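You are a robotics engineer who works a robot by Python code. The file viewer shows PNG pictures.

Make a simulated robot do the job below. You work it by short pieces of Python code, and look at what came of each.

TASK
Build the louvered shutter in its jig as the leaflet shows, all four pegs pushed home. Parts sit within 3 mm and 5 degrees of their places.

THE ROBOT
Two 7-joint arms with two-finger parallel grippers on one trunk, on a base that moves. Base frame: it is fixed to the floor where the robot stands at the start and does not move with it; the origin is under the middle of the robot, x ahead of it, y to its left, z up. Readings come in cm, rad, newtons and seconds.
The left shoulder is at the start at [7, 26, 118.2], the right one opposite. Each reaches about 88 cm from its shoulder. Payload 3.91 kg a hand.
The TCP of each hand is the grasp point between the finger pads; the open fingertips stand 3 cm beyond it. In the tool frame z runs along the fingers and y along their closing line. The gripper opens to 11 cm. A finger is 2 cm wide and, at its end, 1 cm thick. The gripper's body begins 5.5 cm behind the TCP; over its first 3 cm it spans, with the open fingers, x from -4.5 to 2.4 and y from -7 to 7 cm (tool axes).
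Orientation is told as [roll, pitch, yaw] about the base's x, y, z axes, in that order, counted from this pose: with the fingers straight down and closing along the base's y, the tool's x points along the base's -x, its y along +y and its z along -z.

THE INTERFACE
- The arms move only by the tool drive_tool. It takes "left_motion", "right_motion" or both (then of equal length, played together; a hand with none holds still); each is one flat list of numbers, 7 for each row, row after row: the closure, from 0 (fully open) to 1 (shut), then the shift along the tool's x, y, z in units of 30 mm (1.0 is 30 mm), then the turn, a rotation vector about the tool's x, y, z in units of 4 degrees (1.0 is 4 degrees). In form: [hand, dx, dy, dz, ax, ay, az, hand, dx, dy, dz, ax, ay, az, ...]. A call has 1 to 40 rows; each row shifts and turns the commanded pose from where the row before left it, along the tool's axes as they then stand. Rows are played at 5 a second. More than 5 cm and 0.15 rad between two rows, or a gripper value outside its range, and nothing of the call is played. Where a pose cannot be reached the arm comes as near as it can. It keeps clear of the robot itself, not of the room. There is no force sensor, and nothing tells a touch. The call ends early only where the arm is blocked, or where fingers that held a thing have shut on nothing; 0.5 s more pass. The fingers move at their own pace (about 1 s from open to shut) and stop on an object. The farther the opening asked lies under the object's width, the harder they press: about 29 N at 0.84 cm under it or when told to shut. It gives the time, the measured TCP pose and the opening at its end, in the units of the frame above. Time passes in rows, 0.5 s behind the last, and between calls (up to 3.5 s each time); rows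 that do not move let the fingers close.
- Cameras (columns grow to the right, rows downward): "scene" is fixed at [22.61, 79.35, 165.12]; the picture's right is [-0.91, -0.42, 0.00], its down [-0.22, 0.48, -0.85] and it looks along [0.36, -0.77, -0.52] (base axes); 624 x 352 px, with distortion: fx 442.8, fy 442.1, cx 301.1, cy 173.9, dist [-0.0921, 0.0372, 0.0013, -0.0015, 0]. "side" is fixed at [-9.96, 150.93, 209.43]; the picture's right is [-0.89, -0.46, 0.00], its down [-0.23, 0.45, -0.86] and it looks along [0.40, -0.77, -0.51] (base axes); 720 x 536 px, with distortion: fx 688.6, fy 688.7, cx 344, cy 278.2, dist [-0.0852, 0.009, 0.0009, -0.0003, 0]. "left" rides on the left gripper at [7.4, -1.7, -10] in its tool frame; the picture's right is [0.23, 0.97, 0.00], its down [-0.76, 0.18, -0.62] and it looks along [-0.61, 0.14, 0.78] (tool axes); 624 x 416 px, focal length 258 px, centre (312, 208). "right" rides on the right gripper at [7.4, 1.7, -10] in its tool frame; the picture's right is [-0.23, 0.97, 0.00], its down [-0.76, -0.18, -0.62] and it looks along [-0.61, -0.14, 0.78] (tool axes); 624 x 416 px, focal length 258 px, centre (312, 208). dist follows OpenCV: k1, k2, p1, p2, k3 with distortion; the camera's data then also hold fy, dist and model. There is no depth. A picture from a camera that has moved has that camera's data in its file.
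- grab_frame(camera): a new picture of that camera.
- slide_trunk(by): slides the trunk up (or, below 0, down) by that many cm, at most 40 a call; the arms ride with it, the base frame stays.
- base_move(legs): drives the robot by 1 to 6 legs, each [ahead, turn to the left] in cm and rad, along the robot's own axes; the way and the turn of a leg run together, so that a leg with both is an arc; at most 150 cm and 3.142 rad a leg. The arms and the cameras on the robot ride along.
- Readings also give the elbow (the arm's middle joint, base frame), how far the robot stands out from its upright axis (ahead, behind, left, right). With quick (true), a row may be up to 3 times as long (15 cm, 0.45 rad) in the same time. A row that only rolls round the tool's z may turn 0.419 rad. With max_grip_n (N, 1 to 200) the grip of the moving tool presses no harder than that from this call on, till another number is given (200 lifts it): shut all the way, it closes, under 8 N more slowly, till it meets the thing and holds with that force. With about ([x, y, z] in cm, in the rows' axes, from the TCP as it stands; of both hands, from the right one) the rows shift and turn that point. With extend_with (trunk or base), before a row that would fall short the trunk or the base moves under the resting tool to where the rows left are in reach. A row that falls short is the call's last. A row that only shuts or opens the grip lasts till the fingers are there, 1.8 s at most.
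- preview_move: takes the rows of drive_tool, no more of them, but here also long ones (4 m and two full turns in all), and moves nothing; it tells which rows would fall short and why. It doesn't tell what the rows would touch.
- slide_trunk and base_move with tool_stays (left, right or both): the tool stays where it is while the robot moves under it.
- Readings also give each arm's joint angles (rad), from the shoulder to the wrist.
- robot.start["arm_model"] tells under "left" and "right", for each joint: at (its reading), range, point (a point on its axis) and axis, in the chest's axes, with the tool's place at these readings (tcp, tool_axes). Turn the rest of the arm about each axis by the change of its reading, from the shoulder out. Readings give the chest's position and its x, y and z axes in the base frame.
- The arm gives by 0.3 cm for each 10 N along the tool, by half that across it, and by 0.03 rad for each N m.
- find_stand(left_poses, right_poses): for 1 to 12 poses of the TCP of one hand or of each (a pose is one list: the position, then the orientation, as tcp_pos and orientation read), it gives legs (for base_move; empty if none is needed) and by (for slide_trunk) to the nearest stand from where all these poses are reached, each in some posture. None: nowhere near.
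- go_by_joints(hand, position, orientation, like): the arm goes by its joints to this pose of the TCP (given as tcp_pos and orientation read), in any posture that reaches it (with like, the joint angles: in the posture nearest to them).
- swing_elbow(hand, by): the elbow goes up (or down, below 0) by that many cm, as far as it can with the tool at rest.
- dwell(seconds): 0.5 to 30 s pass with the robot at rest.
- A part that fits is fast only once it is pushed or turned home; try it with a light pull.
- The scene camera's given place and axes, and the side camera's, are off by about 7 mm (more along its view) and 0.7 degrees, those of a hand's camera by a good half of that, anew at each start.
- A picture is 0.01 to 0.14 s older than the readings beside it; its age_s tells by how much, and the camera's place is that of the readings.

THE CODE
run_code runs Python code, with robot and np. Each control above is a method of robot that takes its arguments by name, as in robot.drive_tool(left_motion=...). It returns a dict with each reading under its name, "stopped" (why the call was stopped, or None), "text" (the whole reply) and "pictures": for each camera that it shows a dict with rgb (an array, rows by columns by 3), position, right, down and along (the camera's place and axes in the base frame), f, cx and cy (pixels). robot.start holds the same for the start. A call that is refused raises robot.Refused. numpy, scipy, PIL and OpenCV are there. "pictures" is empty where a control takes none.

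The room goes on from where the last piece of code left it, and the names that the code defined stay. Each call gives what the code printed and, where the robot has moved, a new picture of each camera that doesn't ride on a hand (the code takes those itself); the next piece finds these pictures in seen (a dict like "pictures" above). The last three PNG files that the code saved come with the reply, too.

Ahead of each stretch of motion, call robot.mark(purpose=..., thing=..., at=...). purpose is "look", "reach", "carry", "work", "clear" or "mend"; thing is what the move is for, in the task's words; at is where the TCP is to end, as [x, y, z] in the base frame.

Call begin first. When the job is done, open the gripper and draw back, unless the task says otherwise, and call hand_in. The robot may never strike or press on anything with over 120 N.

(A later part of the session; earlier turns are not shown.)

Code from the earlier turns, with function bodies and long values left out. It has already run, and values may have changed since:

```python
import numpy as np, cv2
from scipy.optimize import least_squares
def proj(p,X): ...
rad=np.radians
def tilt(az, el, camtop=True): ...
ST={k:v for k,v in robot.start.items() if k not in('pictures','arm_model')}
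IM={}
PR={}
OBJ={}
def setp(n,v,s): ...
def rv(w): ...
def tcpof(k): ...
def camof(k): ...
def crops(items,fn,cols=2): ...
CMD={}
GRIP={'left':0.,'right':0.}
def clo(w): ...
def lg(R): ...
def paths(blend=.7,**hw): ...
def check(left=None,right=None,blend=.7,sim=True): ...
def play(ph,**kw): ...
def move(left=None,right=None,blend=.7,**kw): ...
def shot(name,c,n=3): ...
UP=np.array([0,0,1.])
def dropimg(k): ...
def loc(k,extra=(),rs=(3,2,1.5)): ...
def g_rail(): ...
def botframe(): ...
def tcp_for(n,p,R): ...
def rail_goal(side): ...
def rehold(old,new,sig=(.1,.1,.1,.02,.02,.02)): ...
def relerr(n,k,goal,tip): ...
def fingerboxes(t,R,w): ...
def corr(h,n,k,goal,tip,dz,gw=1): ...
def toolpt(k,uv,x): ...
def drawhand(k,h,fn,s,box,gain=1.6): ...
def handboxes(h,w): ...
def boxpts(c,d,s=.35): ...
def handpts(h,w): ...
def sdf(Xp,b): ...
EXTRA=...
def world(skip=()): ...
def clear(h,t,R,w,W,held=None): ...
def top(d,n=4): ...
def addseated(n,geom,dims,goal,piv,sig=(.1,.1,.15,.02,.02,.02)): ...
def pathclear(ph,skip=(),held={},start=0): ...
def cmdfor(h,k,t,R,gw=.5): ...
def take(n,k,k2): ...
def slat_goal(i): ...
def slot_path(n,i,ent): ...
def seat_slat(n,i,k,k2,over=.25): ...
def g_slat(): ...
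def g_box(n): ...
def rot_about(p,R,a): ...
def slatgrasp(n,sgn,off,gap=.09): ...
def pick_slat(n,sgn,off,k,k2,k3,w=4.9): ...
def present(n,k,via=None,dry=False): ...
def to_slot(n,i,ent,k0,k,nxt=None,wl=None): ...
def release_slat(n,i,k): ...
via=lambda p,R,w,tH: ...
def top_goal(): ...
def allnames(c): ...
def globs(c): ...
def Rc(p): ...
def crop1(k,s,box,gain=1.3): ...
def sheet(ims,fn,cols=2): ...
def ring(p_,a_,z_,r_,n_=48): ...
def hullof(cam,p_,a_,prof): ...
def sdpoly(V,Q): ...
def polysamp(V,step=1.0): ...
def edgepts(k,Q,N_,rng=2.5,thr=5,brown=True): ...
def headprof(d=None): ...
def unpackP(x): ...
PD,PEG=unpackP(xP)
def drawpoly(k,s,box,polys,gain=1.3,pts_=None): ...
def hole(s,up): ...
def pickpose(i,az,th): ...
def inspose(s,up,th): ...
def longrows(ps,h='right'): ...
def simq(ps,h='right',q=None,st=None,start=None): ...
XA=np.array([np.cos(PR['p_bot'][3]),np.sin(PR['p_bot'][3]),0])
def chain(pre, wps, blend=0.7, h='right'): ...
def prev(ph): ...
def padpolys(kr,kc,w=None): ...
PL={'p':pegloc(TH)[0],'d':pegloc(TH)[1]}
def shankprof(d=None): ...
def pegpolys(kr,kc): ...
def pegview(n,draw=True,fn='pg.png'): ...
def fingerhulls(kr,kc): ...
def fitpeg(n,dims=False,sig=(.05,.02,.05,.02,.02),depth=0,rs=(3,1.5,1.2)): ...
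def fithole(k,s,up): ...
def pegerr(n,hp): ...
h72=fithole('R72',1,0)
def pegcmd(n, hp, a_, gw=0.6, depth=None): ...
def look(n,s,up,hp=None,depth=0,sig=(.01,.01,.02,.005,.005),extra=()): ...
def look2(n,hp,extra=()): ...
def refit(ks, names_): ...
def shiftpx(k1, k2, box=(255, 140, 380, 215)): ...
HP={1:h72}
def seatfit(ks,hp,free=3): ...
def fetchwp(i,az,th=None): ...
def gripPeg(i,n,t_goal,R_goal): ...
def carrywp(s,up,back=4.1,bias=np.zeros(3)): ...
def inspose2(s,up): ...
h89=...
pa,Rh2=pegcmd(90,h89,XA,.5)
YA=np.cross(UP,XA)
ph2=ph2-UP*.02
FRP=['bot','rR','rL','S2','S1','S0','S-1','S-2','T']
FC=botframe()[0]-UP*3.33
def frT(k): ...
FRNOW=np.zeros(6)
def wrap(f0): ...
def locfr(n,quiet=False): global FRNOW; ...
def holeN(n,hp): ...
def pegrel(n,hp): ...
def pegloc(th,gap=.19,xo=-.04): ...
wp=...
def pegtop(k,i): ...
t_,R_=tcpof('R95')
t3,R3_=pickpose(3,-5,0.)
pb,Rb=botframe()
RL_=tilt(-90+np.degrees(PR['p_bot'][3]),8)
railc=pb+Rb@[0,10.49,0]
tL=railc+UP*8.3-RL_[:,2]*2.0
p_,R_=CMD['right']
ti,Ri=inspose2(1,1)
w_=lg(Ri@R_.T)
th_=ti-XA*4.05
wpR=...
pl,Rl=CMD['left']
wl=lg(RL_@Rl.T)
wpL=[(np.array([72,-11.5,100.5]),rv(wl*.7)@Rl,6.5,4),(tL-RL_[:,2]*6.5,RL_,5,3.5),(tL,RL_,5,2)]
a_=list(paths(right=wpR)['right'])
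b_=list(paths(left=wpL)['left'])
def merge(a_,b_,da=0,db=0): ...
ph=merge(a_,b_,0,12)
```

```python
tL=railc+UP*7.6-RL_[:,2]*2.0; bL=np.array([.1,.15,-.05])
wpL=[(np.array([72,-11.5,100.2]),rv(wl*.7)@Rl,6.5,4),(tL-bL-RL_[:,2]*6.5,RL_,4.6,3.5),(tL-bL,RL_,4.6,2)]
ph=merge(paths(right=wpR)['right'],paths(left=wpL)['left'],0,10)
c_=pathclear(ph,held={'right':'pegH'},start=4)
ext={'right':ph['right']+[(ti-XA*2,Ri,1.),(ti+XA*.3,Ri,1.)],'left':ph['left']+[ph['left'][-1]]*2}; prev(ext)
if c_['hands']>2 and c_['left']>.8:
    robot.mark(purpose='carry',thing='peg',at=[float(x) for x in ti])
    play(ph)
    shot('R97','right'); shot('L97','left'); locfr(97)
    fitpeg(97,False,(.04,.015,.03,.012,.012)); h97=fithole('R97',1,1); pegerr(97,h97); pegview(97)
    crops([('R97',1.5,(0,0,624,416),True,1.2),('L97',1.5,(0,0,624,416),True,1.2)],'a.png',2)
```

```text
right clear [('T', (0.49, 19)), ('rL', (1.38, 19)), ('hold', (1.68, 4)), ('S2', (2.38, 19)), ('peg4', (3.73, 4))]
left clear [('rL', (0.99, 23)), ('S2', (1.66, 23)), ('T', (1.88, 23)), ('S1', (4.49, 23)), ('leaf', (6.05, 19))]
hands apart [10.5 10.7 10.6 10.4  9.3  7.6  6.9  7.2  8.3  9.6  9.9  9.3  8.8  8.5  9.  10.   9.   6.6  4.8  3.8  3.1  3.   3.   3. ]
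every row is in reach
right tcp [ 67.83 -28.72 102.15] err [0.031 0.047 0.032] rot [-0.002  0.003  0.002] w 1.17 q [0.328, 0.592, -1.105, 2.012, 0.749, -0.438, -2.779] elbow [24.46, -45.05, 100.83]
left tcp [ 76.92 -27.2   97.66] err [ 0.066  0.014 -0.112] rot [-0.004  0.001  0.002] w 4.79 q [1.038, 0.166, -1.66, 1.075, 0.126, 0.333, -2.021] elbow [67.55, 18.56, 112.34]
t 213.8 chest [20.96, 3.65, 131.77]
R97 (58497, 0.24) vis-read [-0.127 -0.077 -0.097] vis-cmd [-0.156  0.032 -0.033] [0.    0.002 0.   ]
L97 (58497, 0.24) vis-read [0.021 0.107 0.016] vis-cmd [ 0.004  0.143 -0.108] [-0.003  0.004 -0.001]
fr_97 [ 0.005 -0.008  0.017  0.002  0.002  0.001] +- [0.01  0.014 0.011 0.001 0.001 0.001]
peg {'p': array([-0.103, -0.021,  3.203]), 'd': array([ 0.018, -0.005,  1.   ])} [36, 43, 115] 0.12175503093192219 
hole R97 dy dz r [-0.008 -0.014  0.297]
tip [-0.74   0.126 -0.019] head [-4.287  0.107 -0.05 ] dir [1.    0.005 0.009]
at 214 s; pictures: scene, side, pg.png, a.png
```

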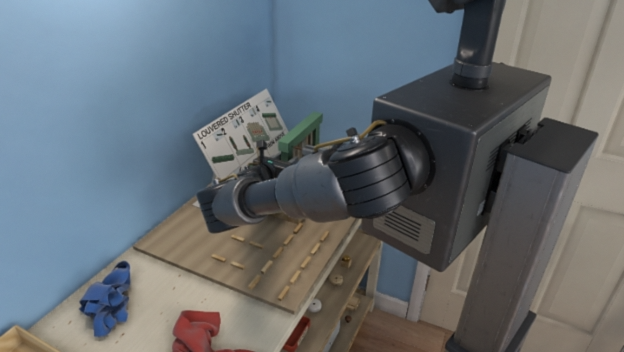

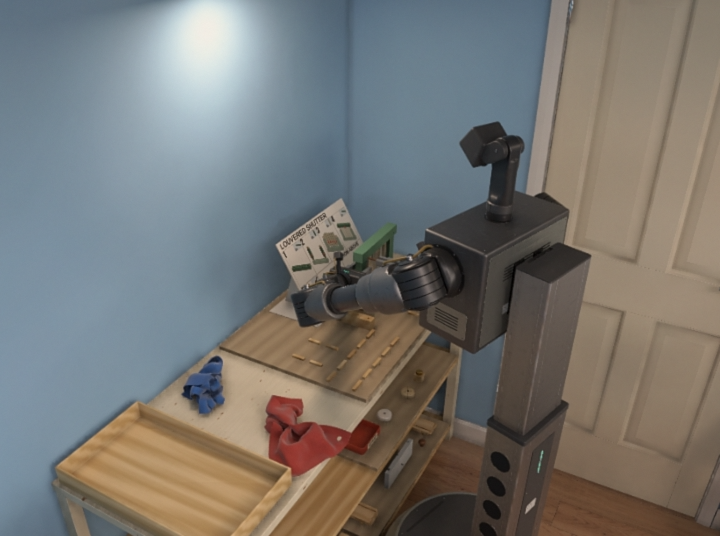

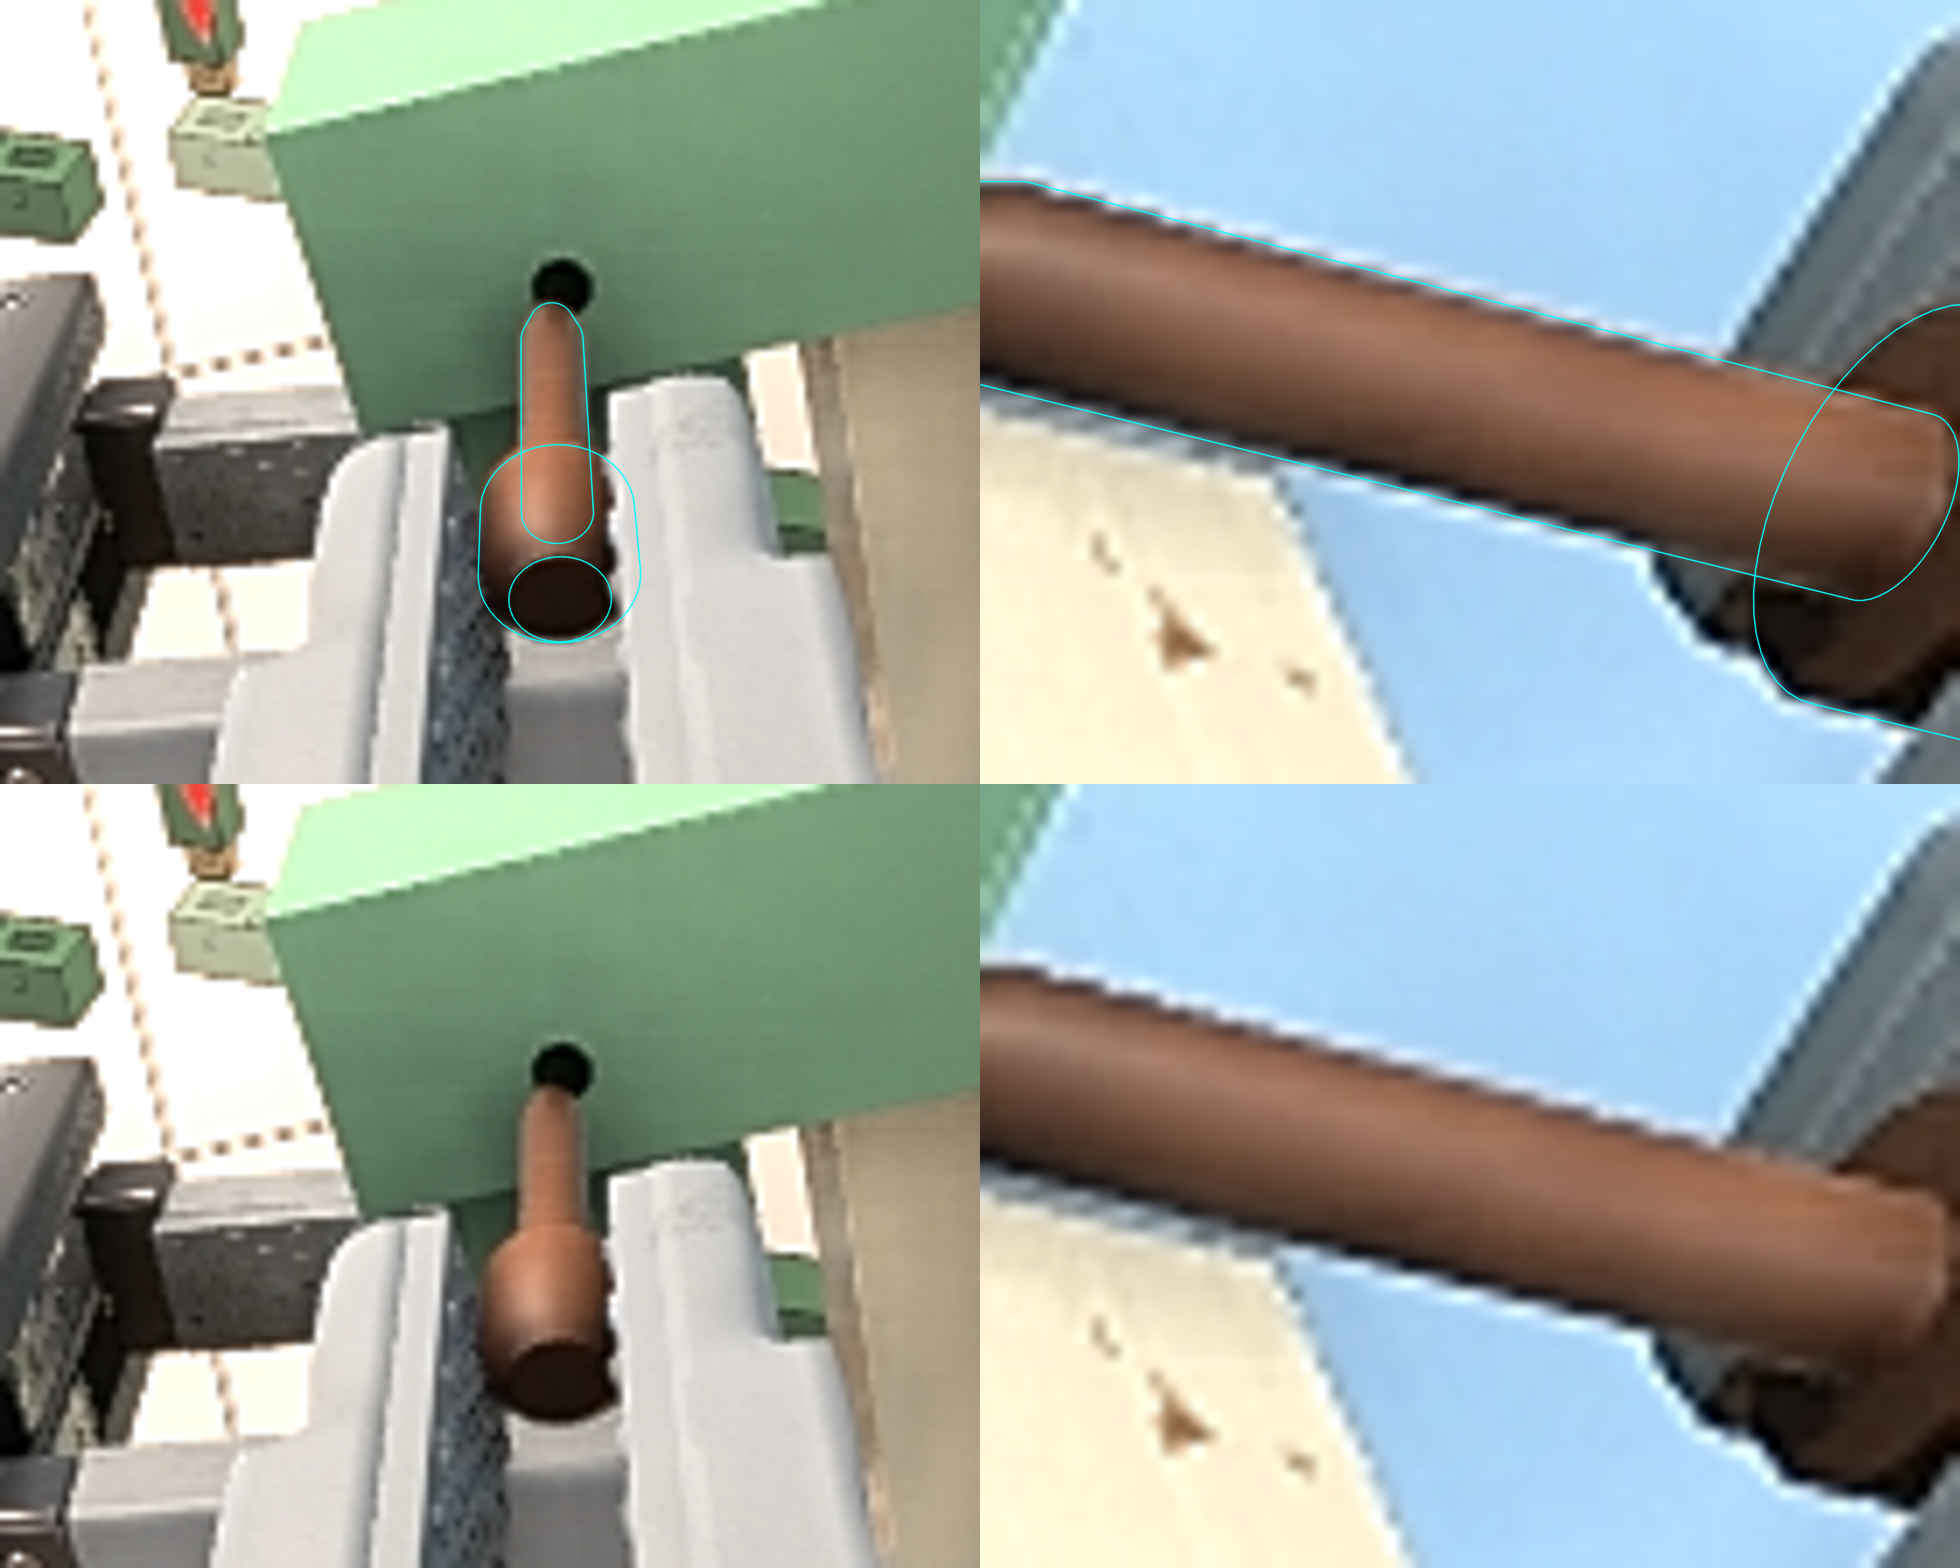

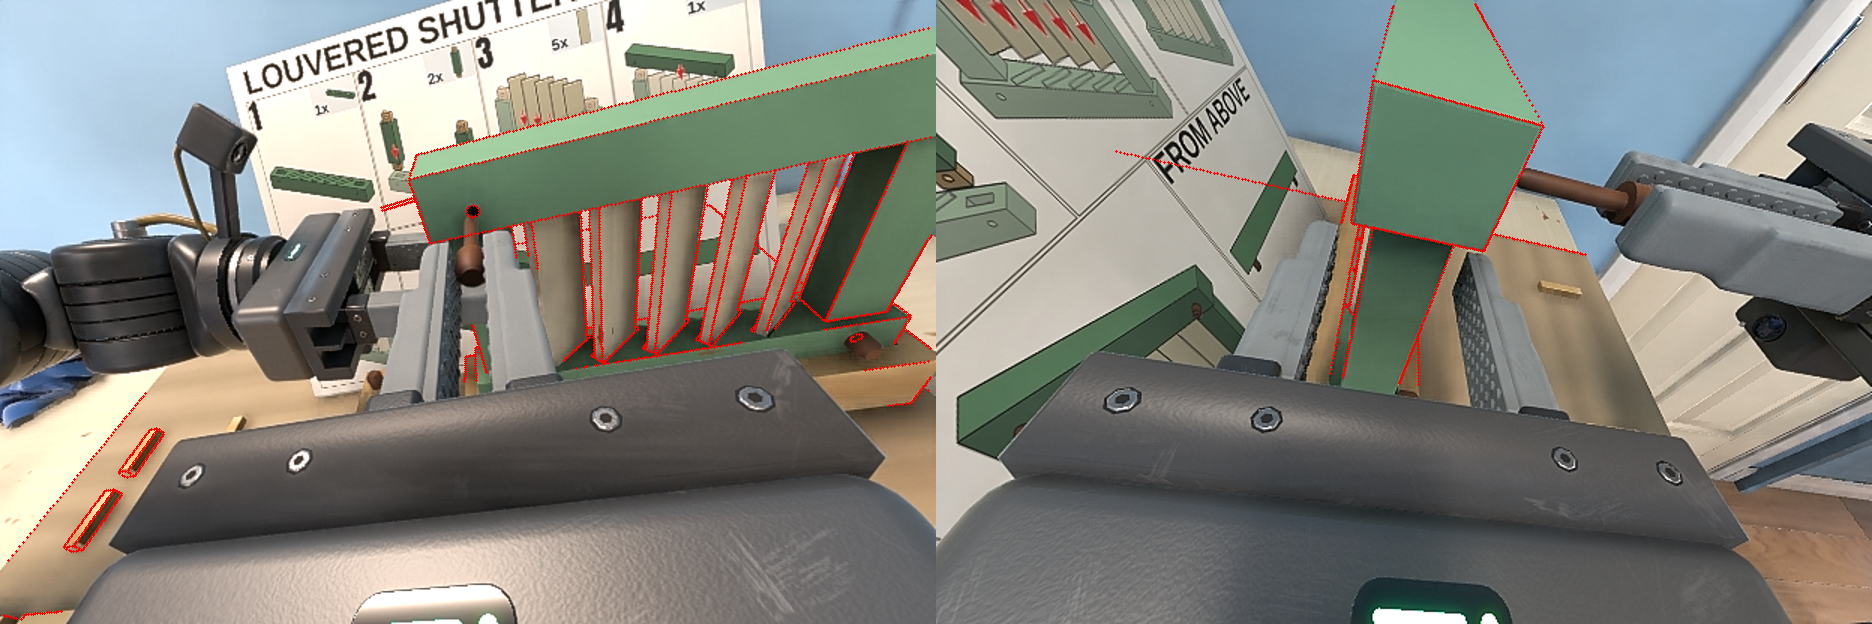

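```python
def hole0(n,hp):
    t_,Q_=frT('R%d'%n); return FC+Q_.T@(hp-FC-t_)
HP[3]=hole0(97,h97)
def railcmd(n):
    k='L%d'%n; t_,R_=tcpof(k); pr,Rr=OBJ['rL']['pose'](k); zz=Rr[:,2]*np.sign(Rr[2,2]); q_=t_+R_[:,2]*1.7; cpt=pr+zz*((q_-pr)@zz)
    e_=(cpt-q_)@R_[:,1]; nx=Rr[:,0]*np.sign(Rr[:,0]@R_[:,1]); w_=np.cross(R_[:,1],nx); print('rail off',e_,'rot',w_)
    c=IM[k]['cmd']['left']; return c[0]+R_[:,1]*e_,rv(w_*.5)@c[1]
pLc,RLc=railcmd(97)
ph3,Rh3=pegcmd(97,h97,XA,.7)
a_=paths(right=[(ph3-XA*(PD['l2']+.25),Rh3,None,.3)],blend=.3)['right']
b_=[(pLc,RLc,clo(3.4))]*len(a_)+[(pLc,RLc,1.0)]
robot.mark(purpose='reach',thing='left rail',at=[float(x) for x in pLc])
play(merge(a_,b_))
def pegview(n,fn='pg.png',s=5):
    kr,kl='R%d'%n,'L%d'%n; t_,R_=tcpof(kr); u_=np.ravel(proj(camof(kl),t_+R_@(PL['p']+PL['d']*1.5))).astype(int); bl=(u_[0]-490//s,u_[1]-392//s,u_[0]+490//s,u_[1]+392//s); br=(235,100,375,212)
    sheet([drawpoly(kr,7,br,pegpolys(kr,kr),1.4),drawpoly(kl,s,bl,pegpolys(kr,kl),1.4)],fn)
def look3(n,hp0,fit=True,depth=0,s=5):
    shot('R%d'%n,'right'); shot('L%d'%n,'left'); locfr(n)
    if fit: fitpeg(n,False,(.01,.01,.02,.005,.005),depth,rs=(1.5,1.2))
    pegrel(n,hp0); pegview(n,s=s)
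look3(98,HP[3])
```

```text
rail off -0.12055299540060734 rot [ 0.    -0.     0.007]
right tcp [ 68.38 -28.75 102.22] err [0.094 0.133 0.042] rot [-0.002 -0.003  0.004] w 1.17 q [0.34, 0.586, -1.101, 2.0, 0.74, -0.442, -2.768] elbow [25.03, -44.68, 100.93]
left tcp [ 76.98 -27.19  97.83] err [0.006 0.027 0.059] rot [-0.004  0.001 -0.002] w 2.37 q [1.04, 0.166, -1.658, 1.072, 0.124, 0.335, -2.019] elbow [68.1, 18.4, 112.65]
t 215.3 chest [20.96, 3.64, 131.77]
R98 (59915, 0.24) vis-read [-0.115 -0.054 -0.099] vis-cmd [-0.065  0.138 -0.039] [-0.    -0.004  0.003]
L98 (59915, 0.24) vis-read [0.074 0.111 0.008] vis-cmd [ 0.026  0.171 -0.029] [-0.004  0.003 -0.005]
fr_98 [ 0.002  0.026  0.025  0.003  0.003 -0.   ] +- [0.011 0.016 0.011 0.001 0.001 0.001]
peg {'p': array([-0.095, -0.018,  3.2  ]), 'd': array([ 0.018, -0.002,  1.   ])} [34, 43, 90] 0.17995727072343648 
98 rel. to the frame: tip [-0.193  0.085  0.025] head [-3.74   0.08  -0.016] dir [1.    0.001 0.012]
at 215 s; pictures: scene, side, pg.png
```

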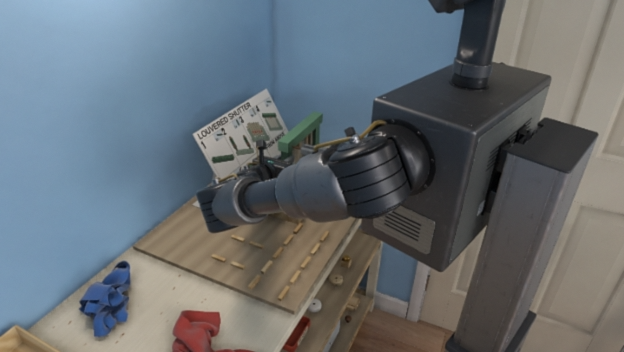

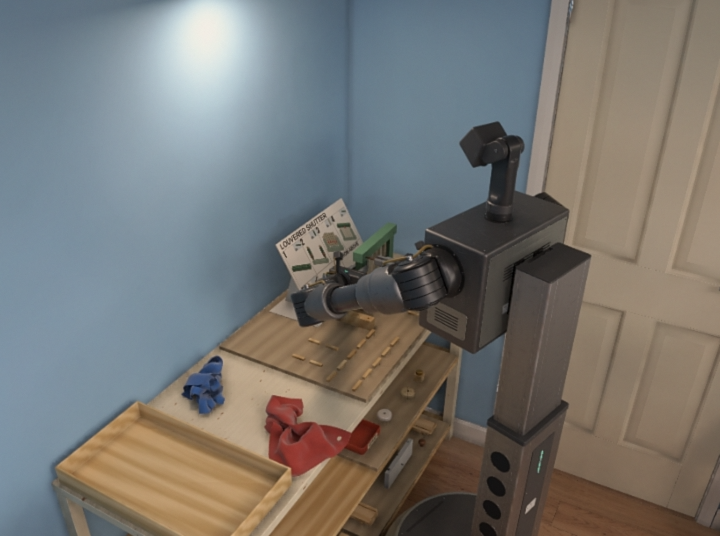

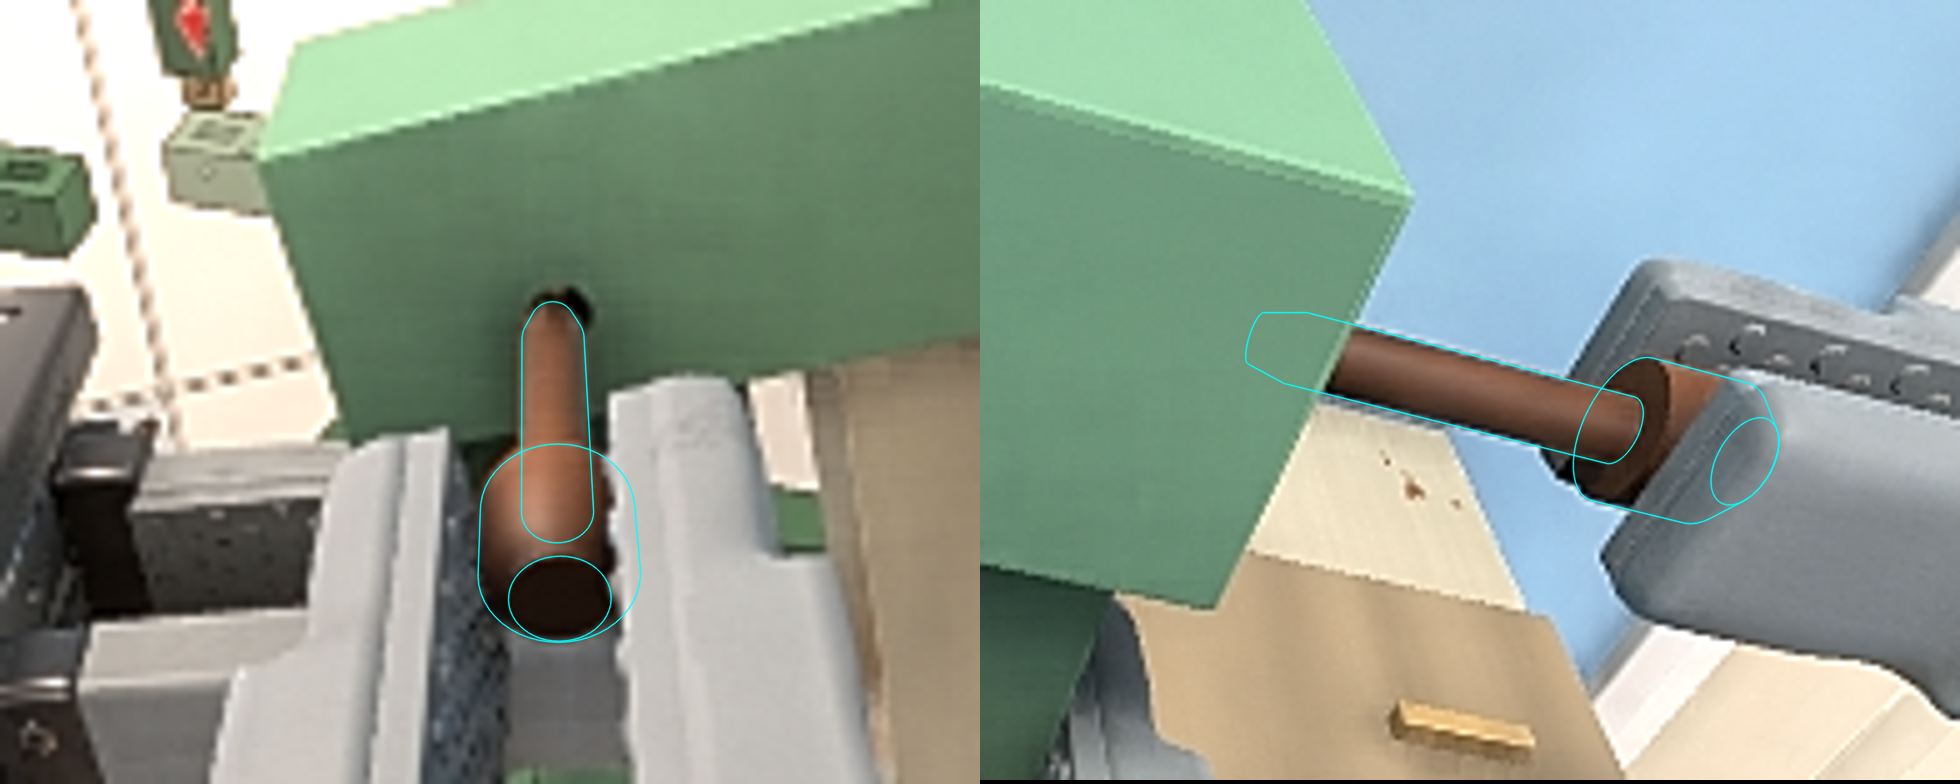

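```python
ph3,Rh3=pegcmd(98,*holeN(98,HP[3]),.6)
robot.mark(purpose='work',thing='peg',at=[float(x) for x in ph3])
move(right=[(ph3-XA*(PD['l2']+.06),Rh3,None,.14),(ph3-XA*(PD['l2']-.4),Rh3,None,.22),(ph3-XA*2.7,Rh3,None,.35)],blend=.2)
look3(99,HP[3],depth=.9)
```

```text
right tcp [ 69.47 -28.75 102.07] err [ 0.145  0.245 -0.119] rot [ 0.002 -0.001 -0.005] w 1.17 q [0.36, 0.569, -1.094, 1.976, 0.724, -0.461, -2.754] elbow [25.64, -44.48, 101.04]
t 216.8 chest [20.95, 3.64, 131.77]
R99 (61255, 0.24) vis-read [-0.166 -0.057  0.012] vis-cmd [-0.092  0.181 -0.071] [ 0.004 -0.001 -0.004]
L99 (61255, 0.24) vis-read [0.07  0.099 0.016] vis-cmd [ 0.027  0.161 -0.021] [-0.004  0.003 -0.004]
fr_99 [ 0.01   0.02   0.036  0.003  0.002 -0.002] +- [0.011 0.016 0.012 0.001 0.001 0.001]
peg {'p': array([-0.093, -0.02 ,  3.202]), 'd': array([ 0.017, -0.006,  1.   ])} [37, 12, 56] 0.20776337573575532 
99 rel. to the frame: tip [ 0.801  0.017 -0.072] head [-2.747  0.019 -0.073] dir [ 1. -0.  0.]
at 217 s; pictures: scene, side, pg.png
```

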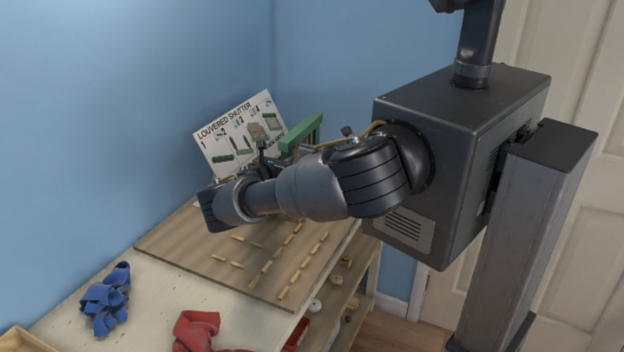

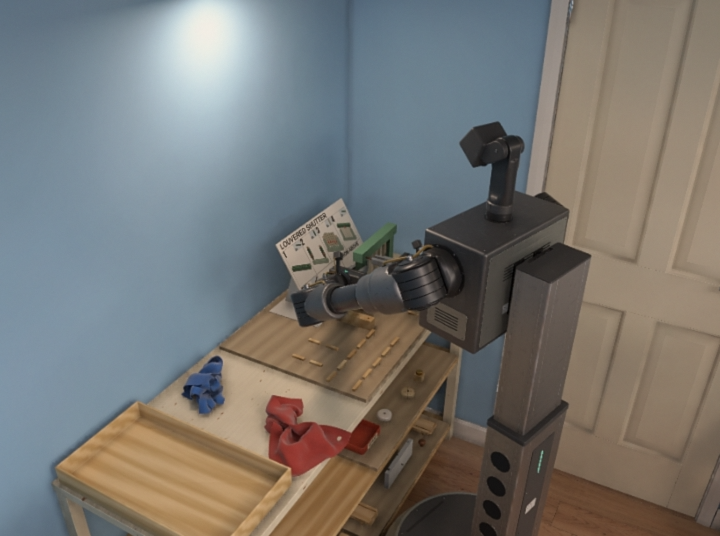

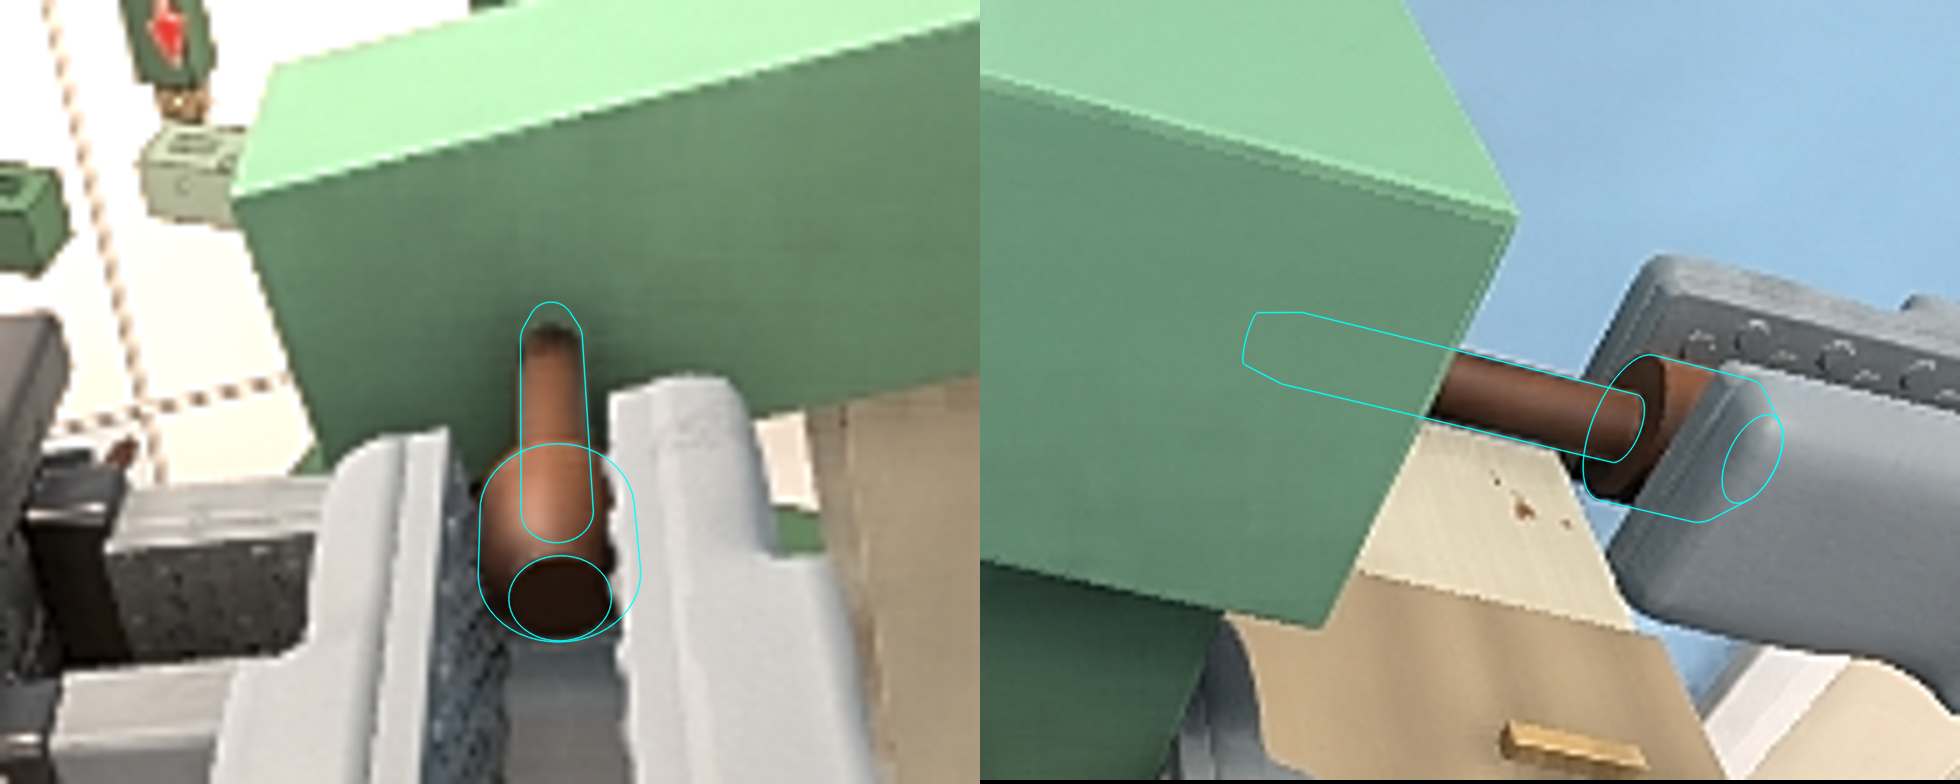

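```python
ph3=ph3+UP*.05-YA*.02+XA*.04
robot.mark(purpose='work',thing='peg',at=[float(x) for x in ph3])
move(right=[(ph3,Rh3,None,.5),(ph3+XA*.5,Rh3,None,.3)],blend=.2)
look3(100,HP[3],fit=False)
```

```text
right tcp [ 72.37 -29.02 102.24] err [-0.192  0.095  0.001] rot [ 0.002 -0.001 -0.   ] w 1.18 q [0.419, 0.536, -1.082, 1.892, 0.665, -0.466, -2.693] elbow [28.08, -44.32, 101.31]
t 219.0 chest [21.11, 3.57, 131.74]
R100 (61846, 0.241) vis-read [-0.195 -0.142  0.036] vis-cmd [-0.414 -0.043  0.096] [ 0.004  0.002 -0.001]
L100 (61846, 0.241) vis-read [-0.027 -0.004 -0.402] vis-cmd [ 0.14   0.056 -0.447] [-0.011  0.016 -0.   ]
fr_100 [ 0.102 -0.286 -0.193 -0.013 -0.002 -0.   ] +- [0.014 0.028 0.02  0.001 0.001 0.001]
100 rel. to the frame: tip [ 3.718 -0.157  0.513] head [ 0.171 -0.162  0.54 ] dir [ 1.     0.001 -0.008]
at 219 s; pictures: scene, side, pg.png
```

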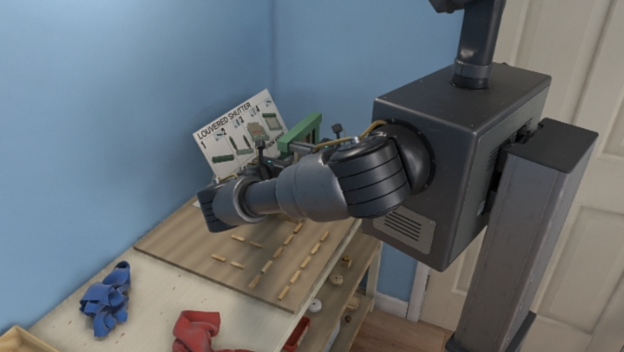

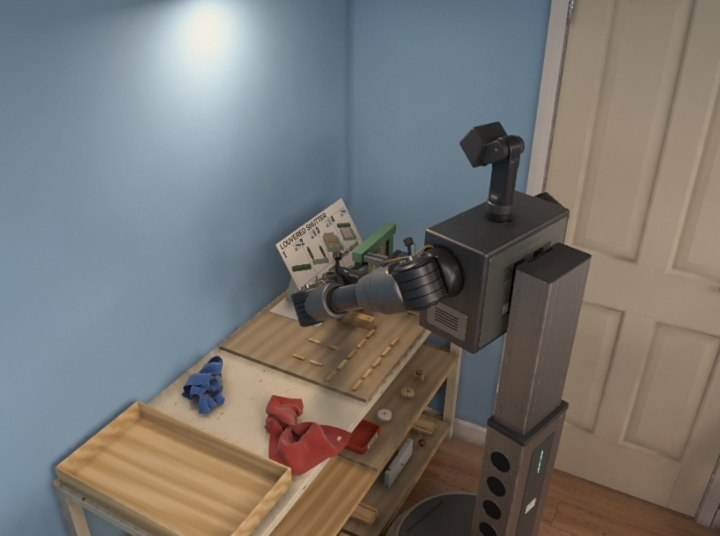

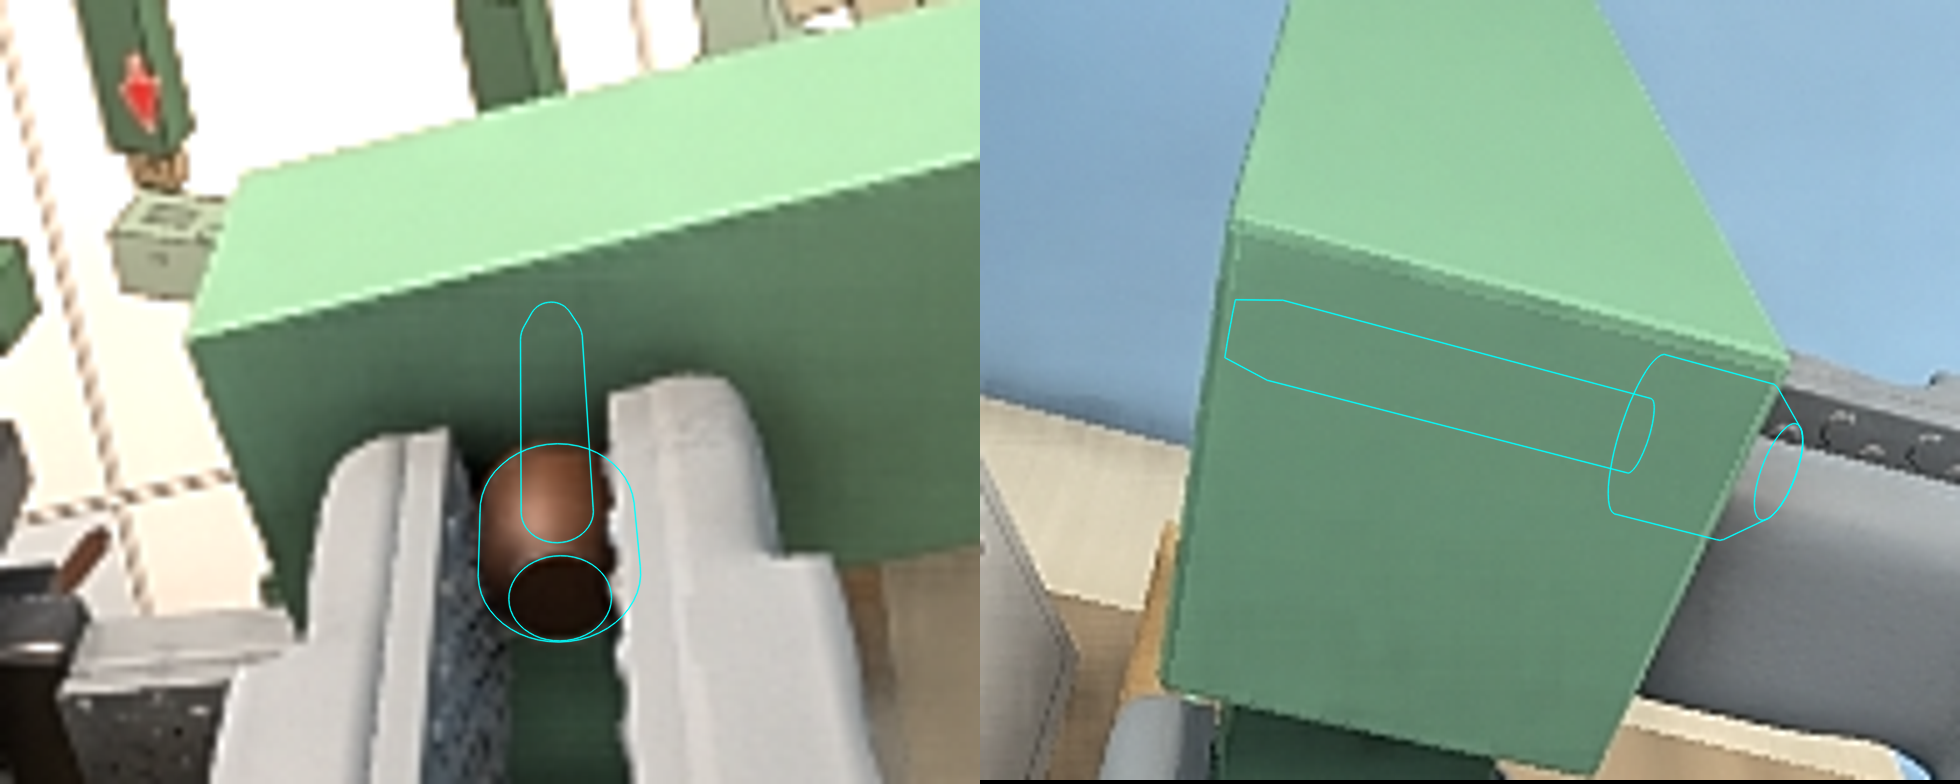

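```python
def locfr(n,prevn=None,add=np.zeros(6),rs=(4,3,2,1.5)):
    global FRNOW
    nm='fr_%d'%n; setp(nm,np.zeros(6),[.1,.1,.05,.005,.05,.02])
    for o_ in FRP:
        if nm not in OBJ[o_]['deps']: OBJ[o_]['deps'].append(nm)
    for h in 'RL': PR['n_%s%d'%(h,n)]=PR['n_%s%d'%(h,prevn)].copy() if prevn else np.zeros(6)
    if prevn: PR[nm]=PR['fr_%d'%prevn]+add
    loc(['R%d'%n,'L%d'%n],[nm],rs=rs); FRNOW=PR[nm].copy()
print(ST['left_tcp_pos'],IM['L99']['st']['left_tcp_pos'])
locfr(100,99,np.array([0,0,0,0,.012,0]),(6,4,3,2,1.5)); pegrel(100,HP[3])
crops([('R100',1.6,(0,0,624,416),True,1.2),('L100',1.6,(0,0,624,416),True,1.2)],'a.png',2)
```

```text
[77.12, -27.18, 97.71] [76.98, -27.19, 97.83]
R100 (62296, 0.24) vis-read [-0.192  0.002 -0.062] vis-cmd [-0.41   0.1   -0.003] [ 0.004 -0.    -0.001]
L100 (62296, 0.24) vis-read [0.029 0.074 0.045] vis-cmd [0.196 0.134 0.   ] [-0.003  0.016 -0.002]
fr_100 [-0.05  -0.013  0.072  0.003  0.02  -0.005] +- [0.012 0.025 0.015 0.001 0.001 0.001]
100 rel. to the frame: tip [ 3.473 -0.035  0.051] head [-0.074 -0.054 -0.013] dir [1.    0.005 0.018]
at 219 s; pictures: a.png
```

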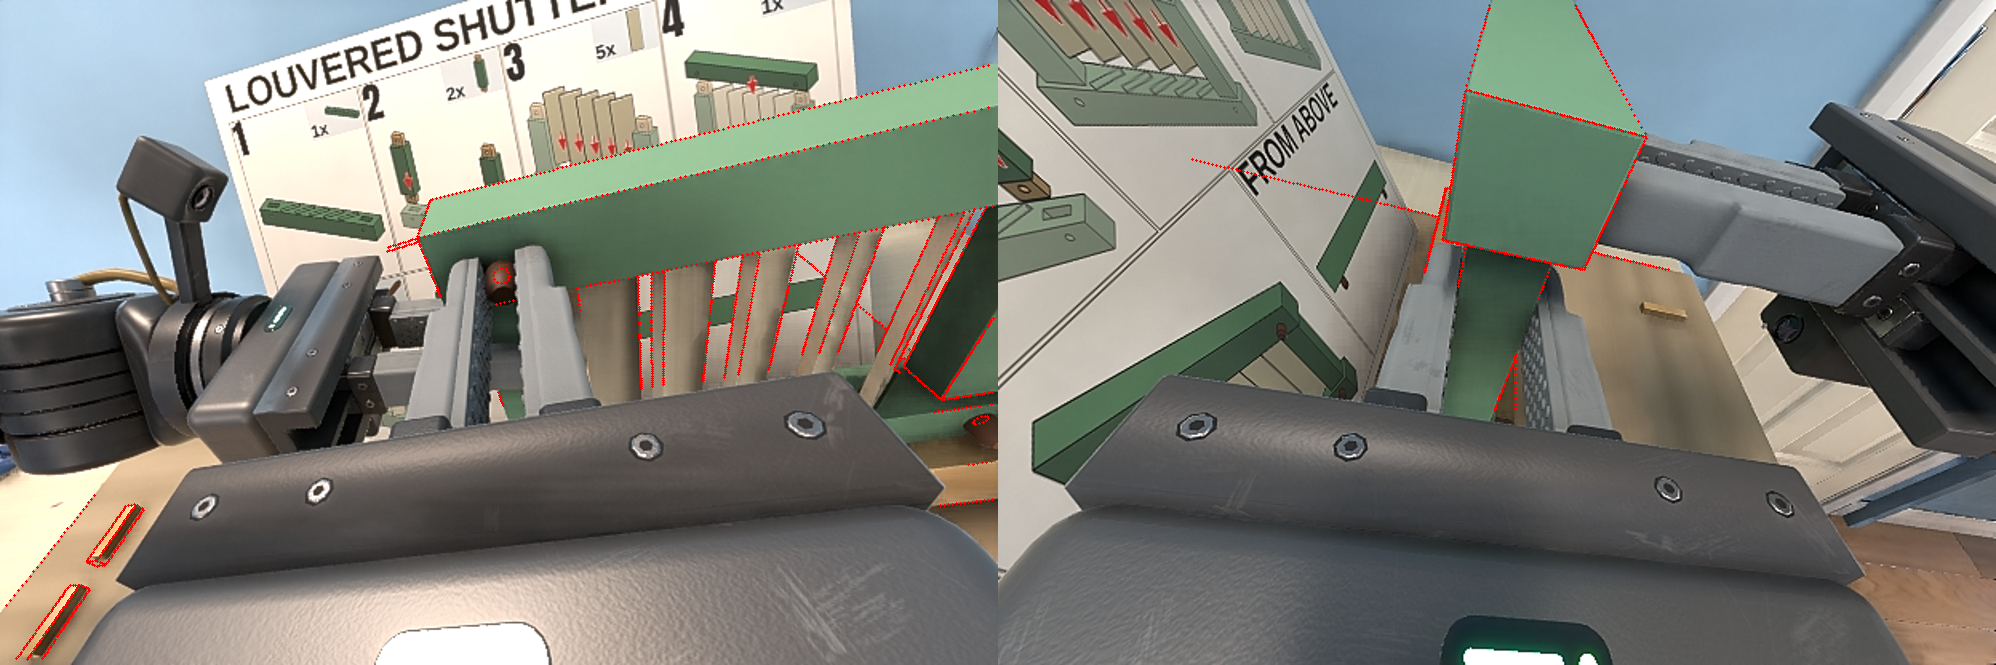

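```python
robot.mark(purpose='work',thing='peg',at=[float(x) for x in ph3])
move(right=[(ph3-XA*.21,Rh3,None,.3)],blend=.3)
shot('R101','right'); shot('L101','left'); locfr(101,99,np.array([0,0,0,0,-.003,0]),(6,4,3,2,1.5)); pegrel(101,HP[3]); pegview(101)
def shiftpx(k1,k2,boxes):
    o_=[]
    for bx in boxes:
        a_=cv2.cvtColor(IM[k1]['img'],cv2.COLOR_RGB2GRAY); b_=cv2.cvtColor(IM[k2]['img'],cv2.COLOR_RGB2GRAY)
        W_=np.array([[1,0,bx[0]],[0,1,bx[1]]],np.float32)
        try: _,W_=cv2.findTransformECC(a_[bx[1]:bx[3],bx[0]:bx[2]],b_,W_,cv2.MOTION_TRANSLATION,(3,100,1e-5),None,1); o_.append((W_[:,2]-bx[:2]).round(2))
        except Exception as e: o_.append(None)
    return o_
print(shiftpx('R100','R101',[(256,143,280,165),(304,170,320,192)]))
```

```text
right tcp [ 71.93 -28.87 102.23] err [ 0.077  0.223 -0.009] rot [ 0.001 -0.    -0.002] w 1.17 q [0.408, 0.539, -1.084, 1.904, 0.677, -0.466, -2.707] elbow [27.89, -44.39, 101.16]
t 220.1 chest [21.06, 3.68, 131.7]
R101 (63358, 0.24) vis-read [-0.162 -0.017 -0.102] vis-cmd [-0.1    0.235 -0.049] [ 0.002  0.    -0.002]
L101 (63358, 0.24) vis-read [0.02  0.176 0.055] vis-cmd [ 0.068  0.314 -0.077] [ 0.001 -0.001 -0.006]
fr_101 [-0.016  0.078  0.034 -0.001  0.004 -0.003] +- [0.012 0.027 0.018 0.001 0.001 0.001]
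101 rel. to the frame: tip [ 3.319 -0.036  0.037] head [-0.229 -0.046  0.035] dir [1.    0.003 0.001]
[array([ 0.52, -0.35]), array([ 0.01, -0.02])]
at 220 s; pictures: scene, side, pg.png
```

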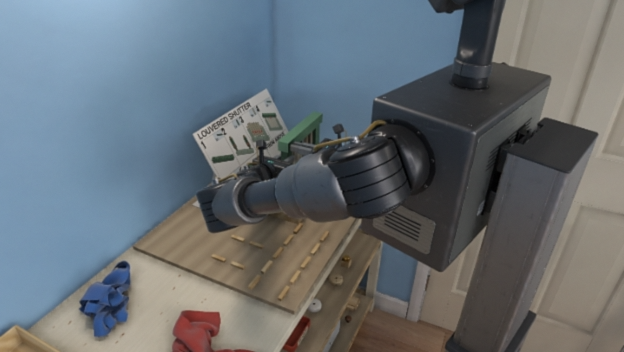

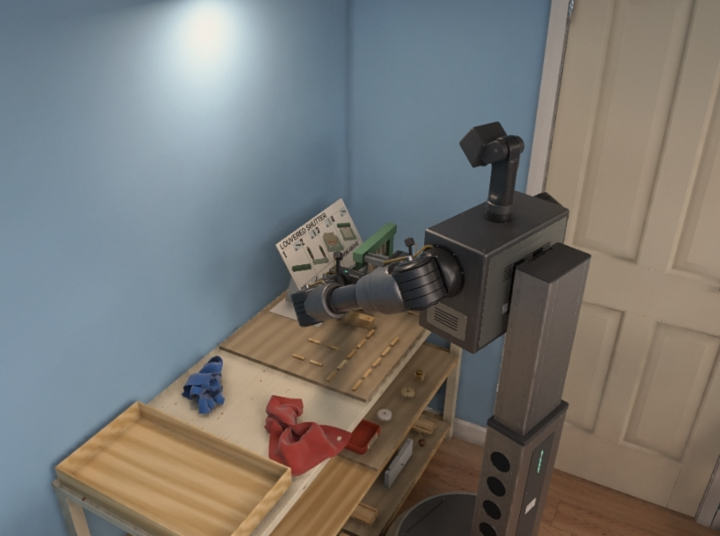

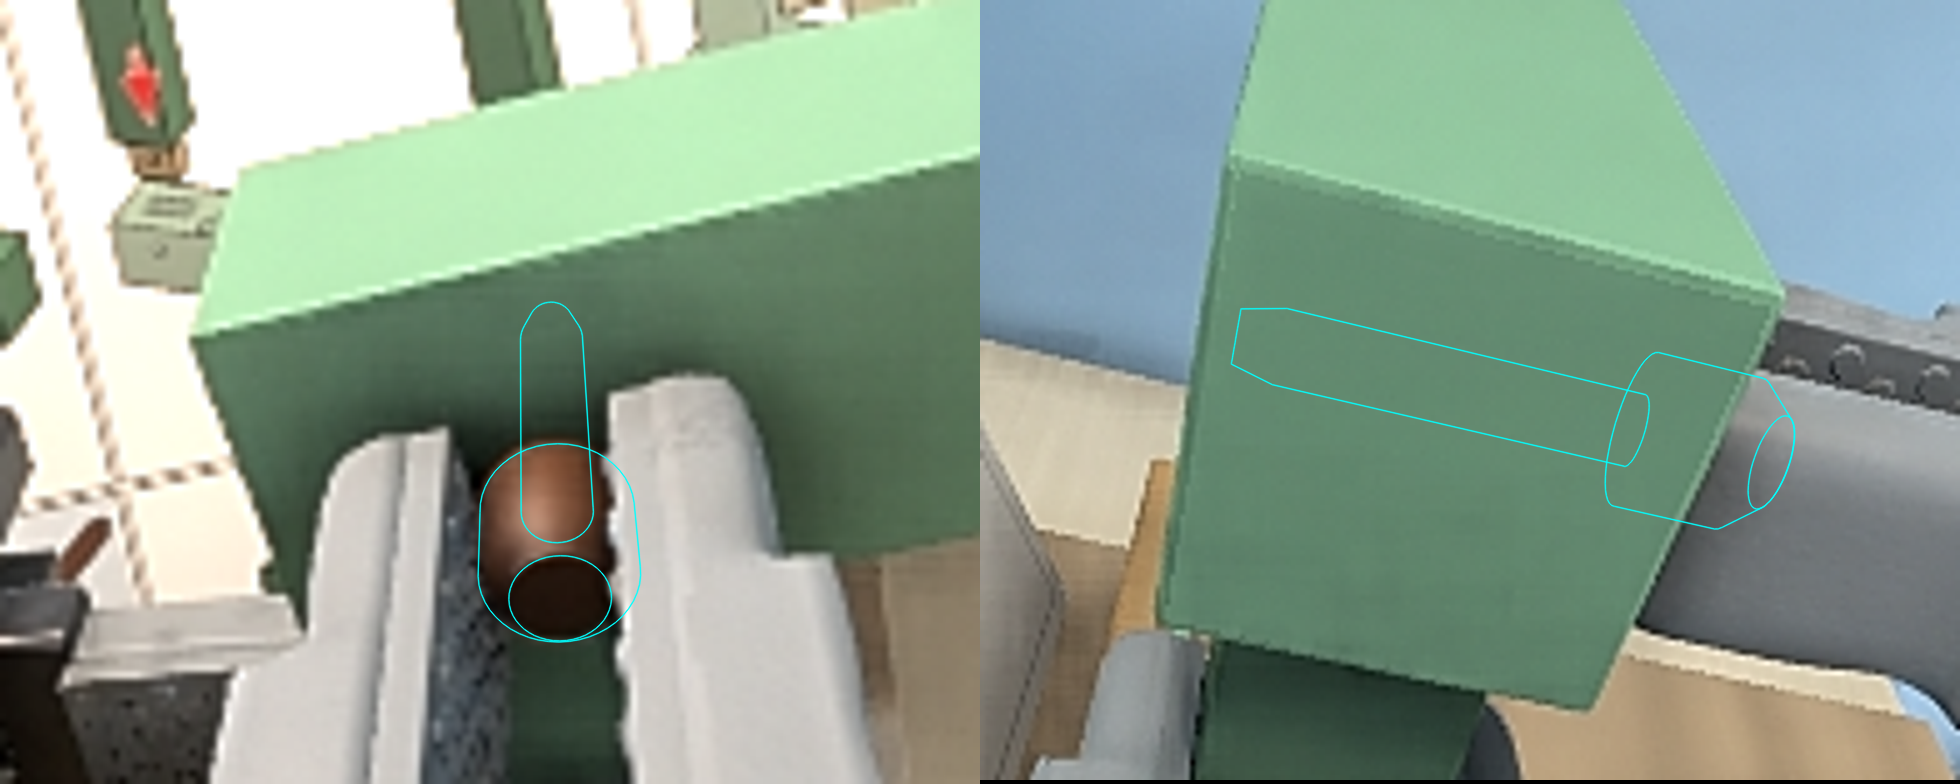

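```python
print(shiftpx('L100','L101',[(392,76,412,92),(282,48,302,68),(440,125,470,165)]))
robot.mark(purpose='work',thing='peg',at=[float(x) for x in ph3])
play({'right':[(ph3+XA*.1,Rh3,1.0),(ph3+XA*.45,Rh3,1.0),(ph3+XA*.45,Rh3,1.0),(ph3+XA*.08,Rh3,1.0)]})
shot('R102','right'); shot('L102','left'); locfr(102,101,np.array([0,0,0,0,.003,0]),(6,4,3,2,1.5)); pegrel(102,HP[3])
print(shiftpx('L100','L102',[(392,76,412,92),(282,48,302,68),(440,125,470,165)]))
```

```text
[array([ 1.23, -0.46]), array([1.3 , 0.37]), array([ 4.38, -0.49])]
right tcp [ 72.17 -28.88 102.21] err [ 0.027  0.222 -0.029] rot [ 0.002  0.    -0.006] w 1.17 q [0.412, 0.536, -1.082, 1.897, 0.67, -0.464, -2.7] elbow [27.95, -44.1, 101.16]
t 221.2 chest [21.05, 3.69, 131.69]
R102 (64432, 0.24) vis-read [-0.093  0.061 -0.172] vis-cmd [-0.106  0.32  -0.154] [ 0.004 -0.    -0.001]
L102 (64432, 0.24) vis-read [ 0.096  0.288 -0.076] vis-cmd [ 0.141  0.387 -0.145] [ 0.001  0.003 -0.004]
fr_102 [ 0.015  0.184 -0.055  0.001  0.01  -0.003] +- [0.014 0.028 0.02  0.001 0.001 0.001]
102 rel. to the frame: tip [ 3.467 -0.03   0.019] head [-0.08  -0.043 -0.007] dir [1.    0.004 0.007]
[array([-0.08, -0.38]), array([-0.11,  0.03]), array([ 0.39, -0.74])]
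at 221 s; pictures: scene, side
```

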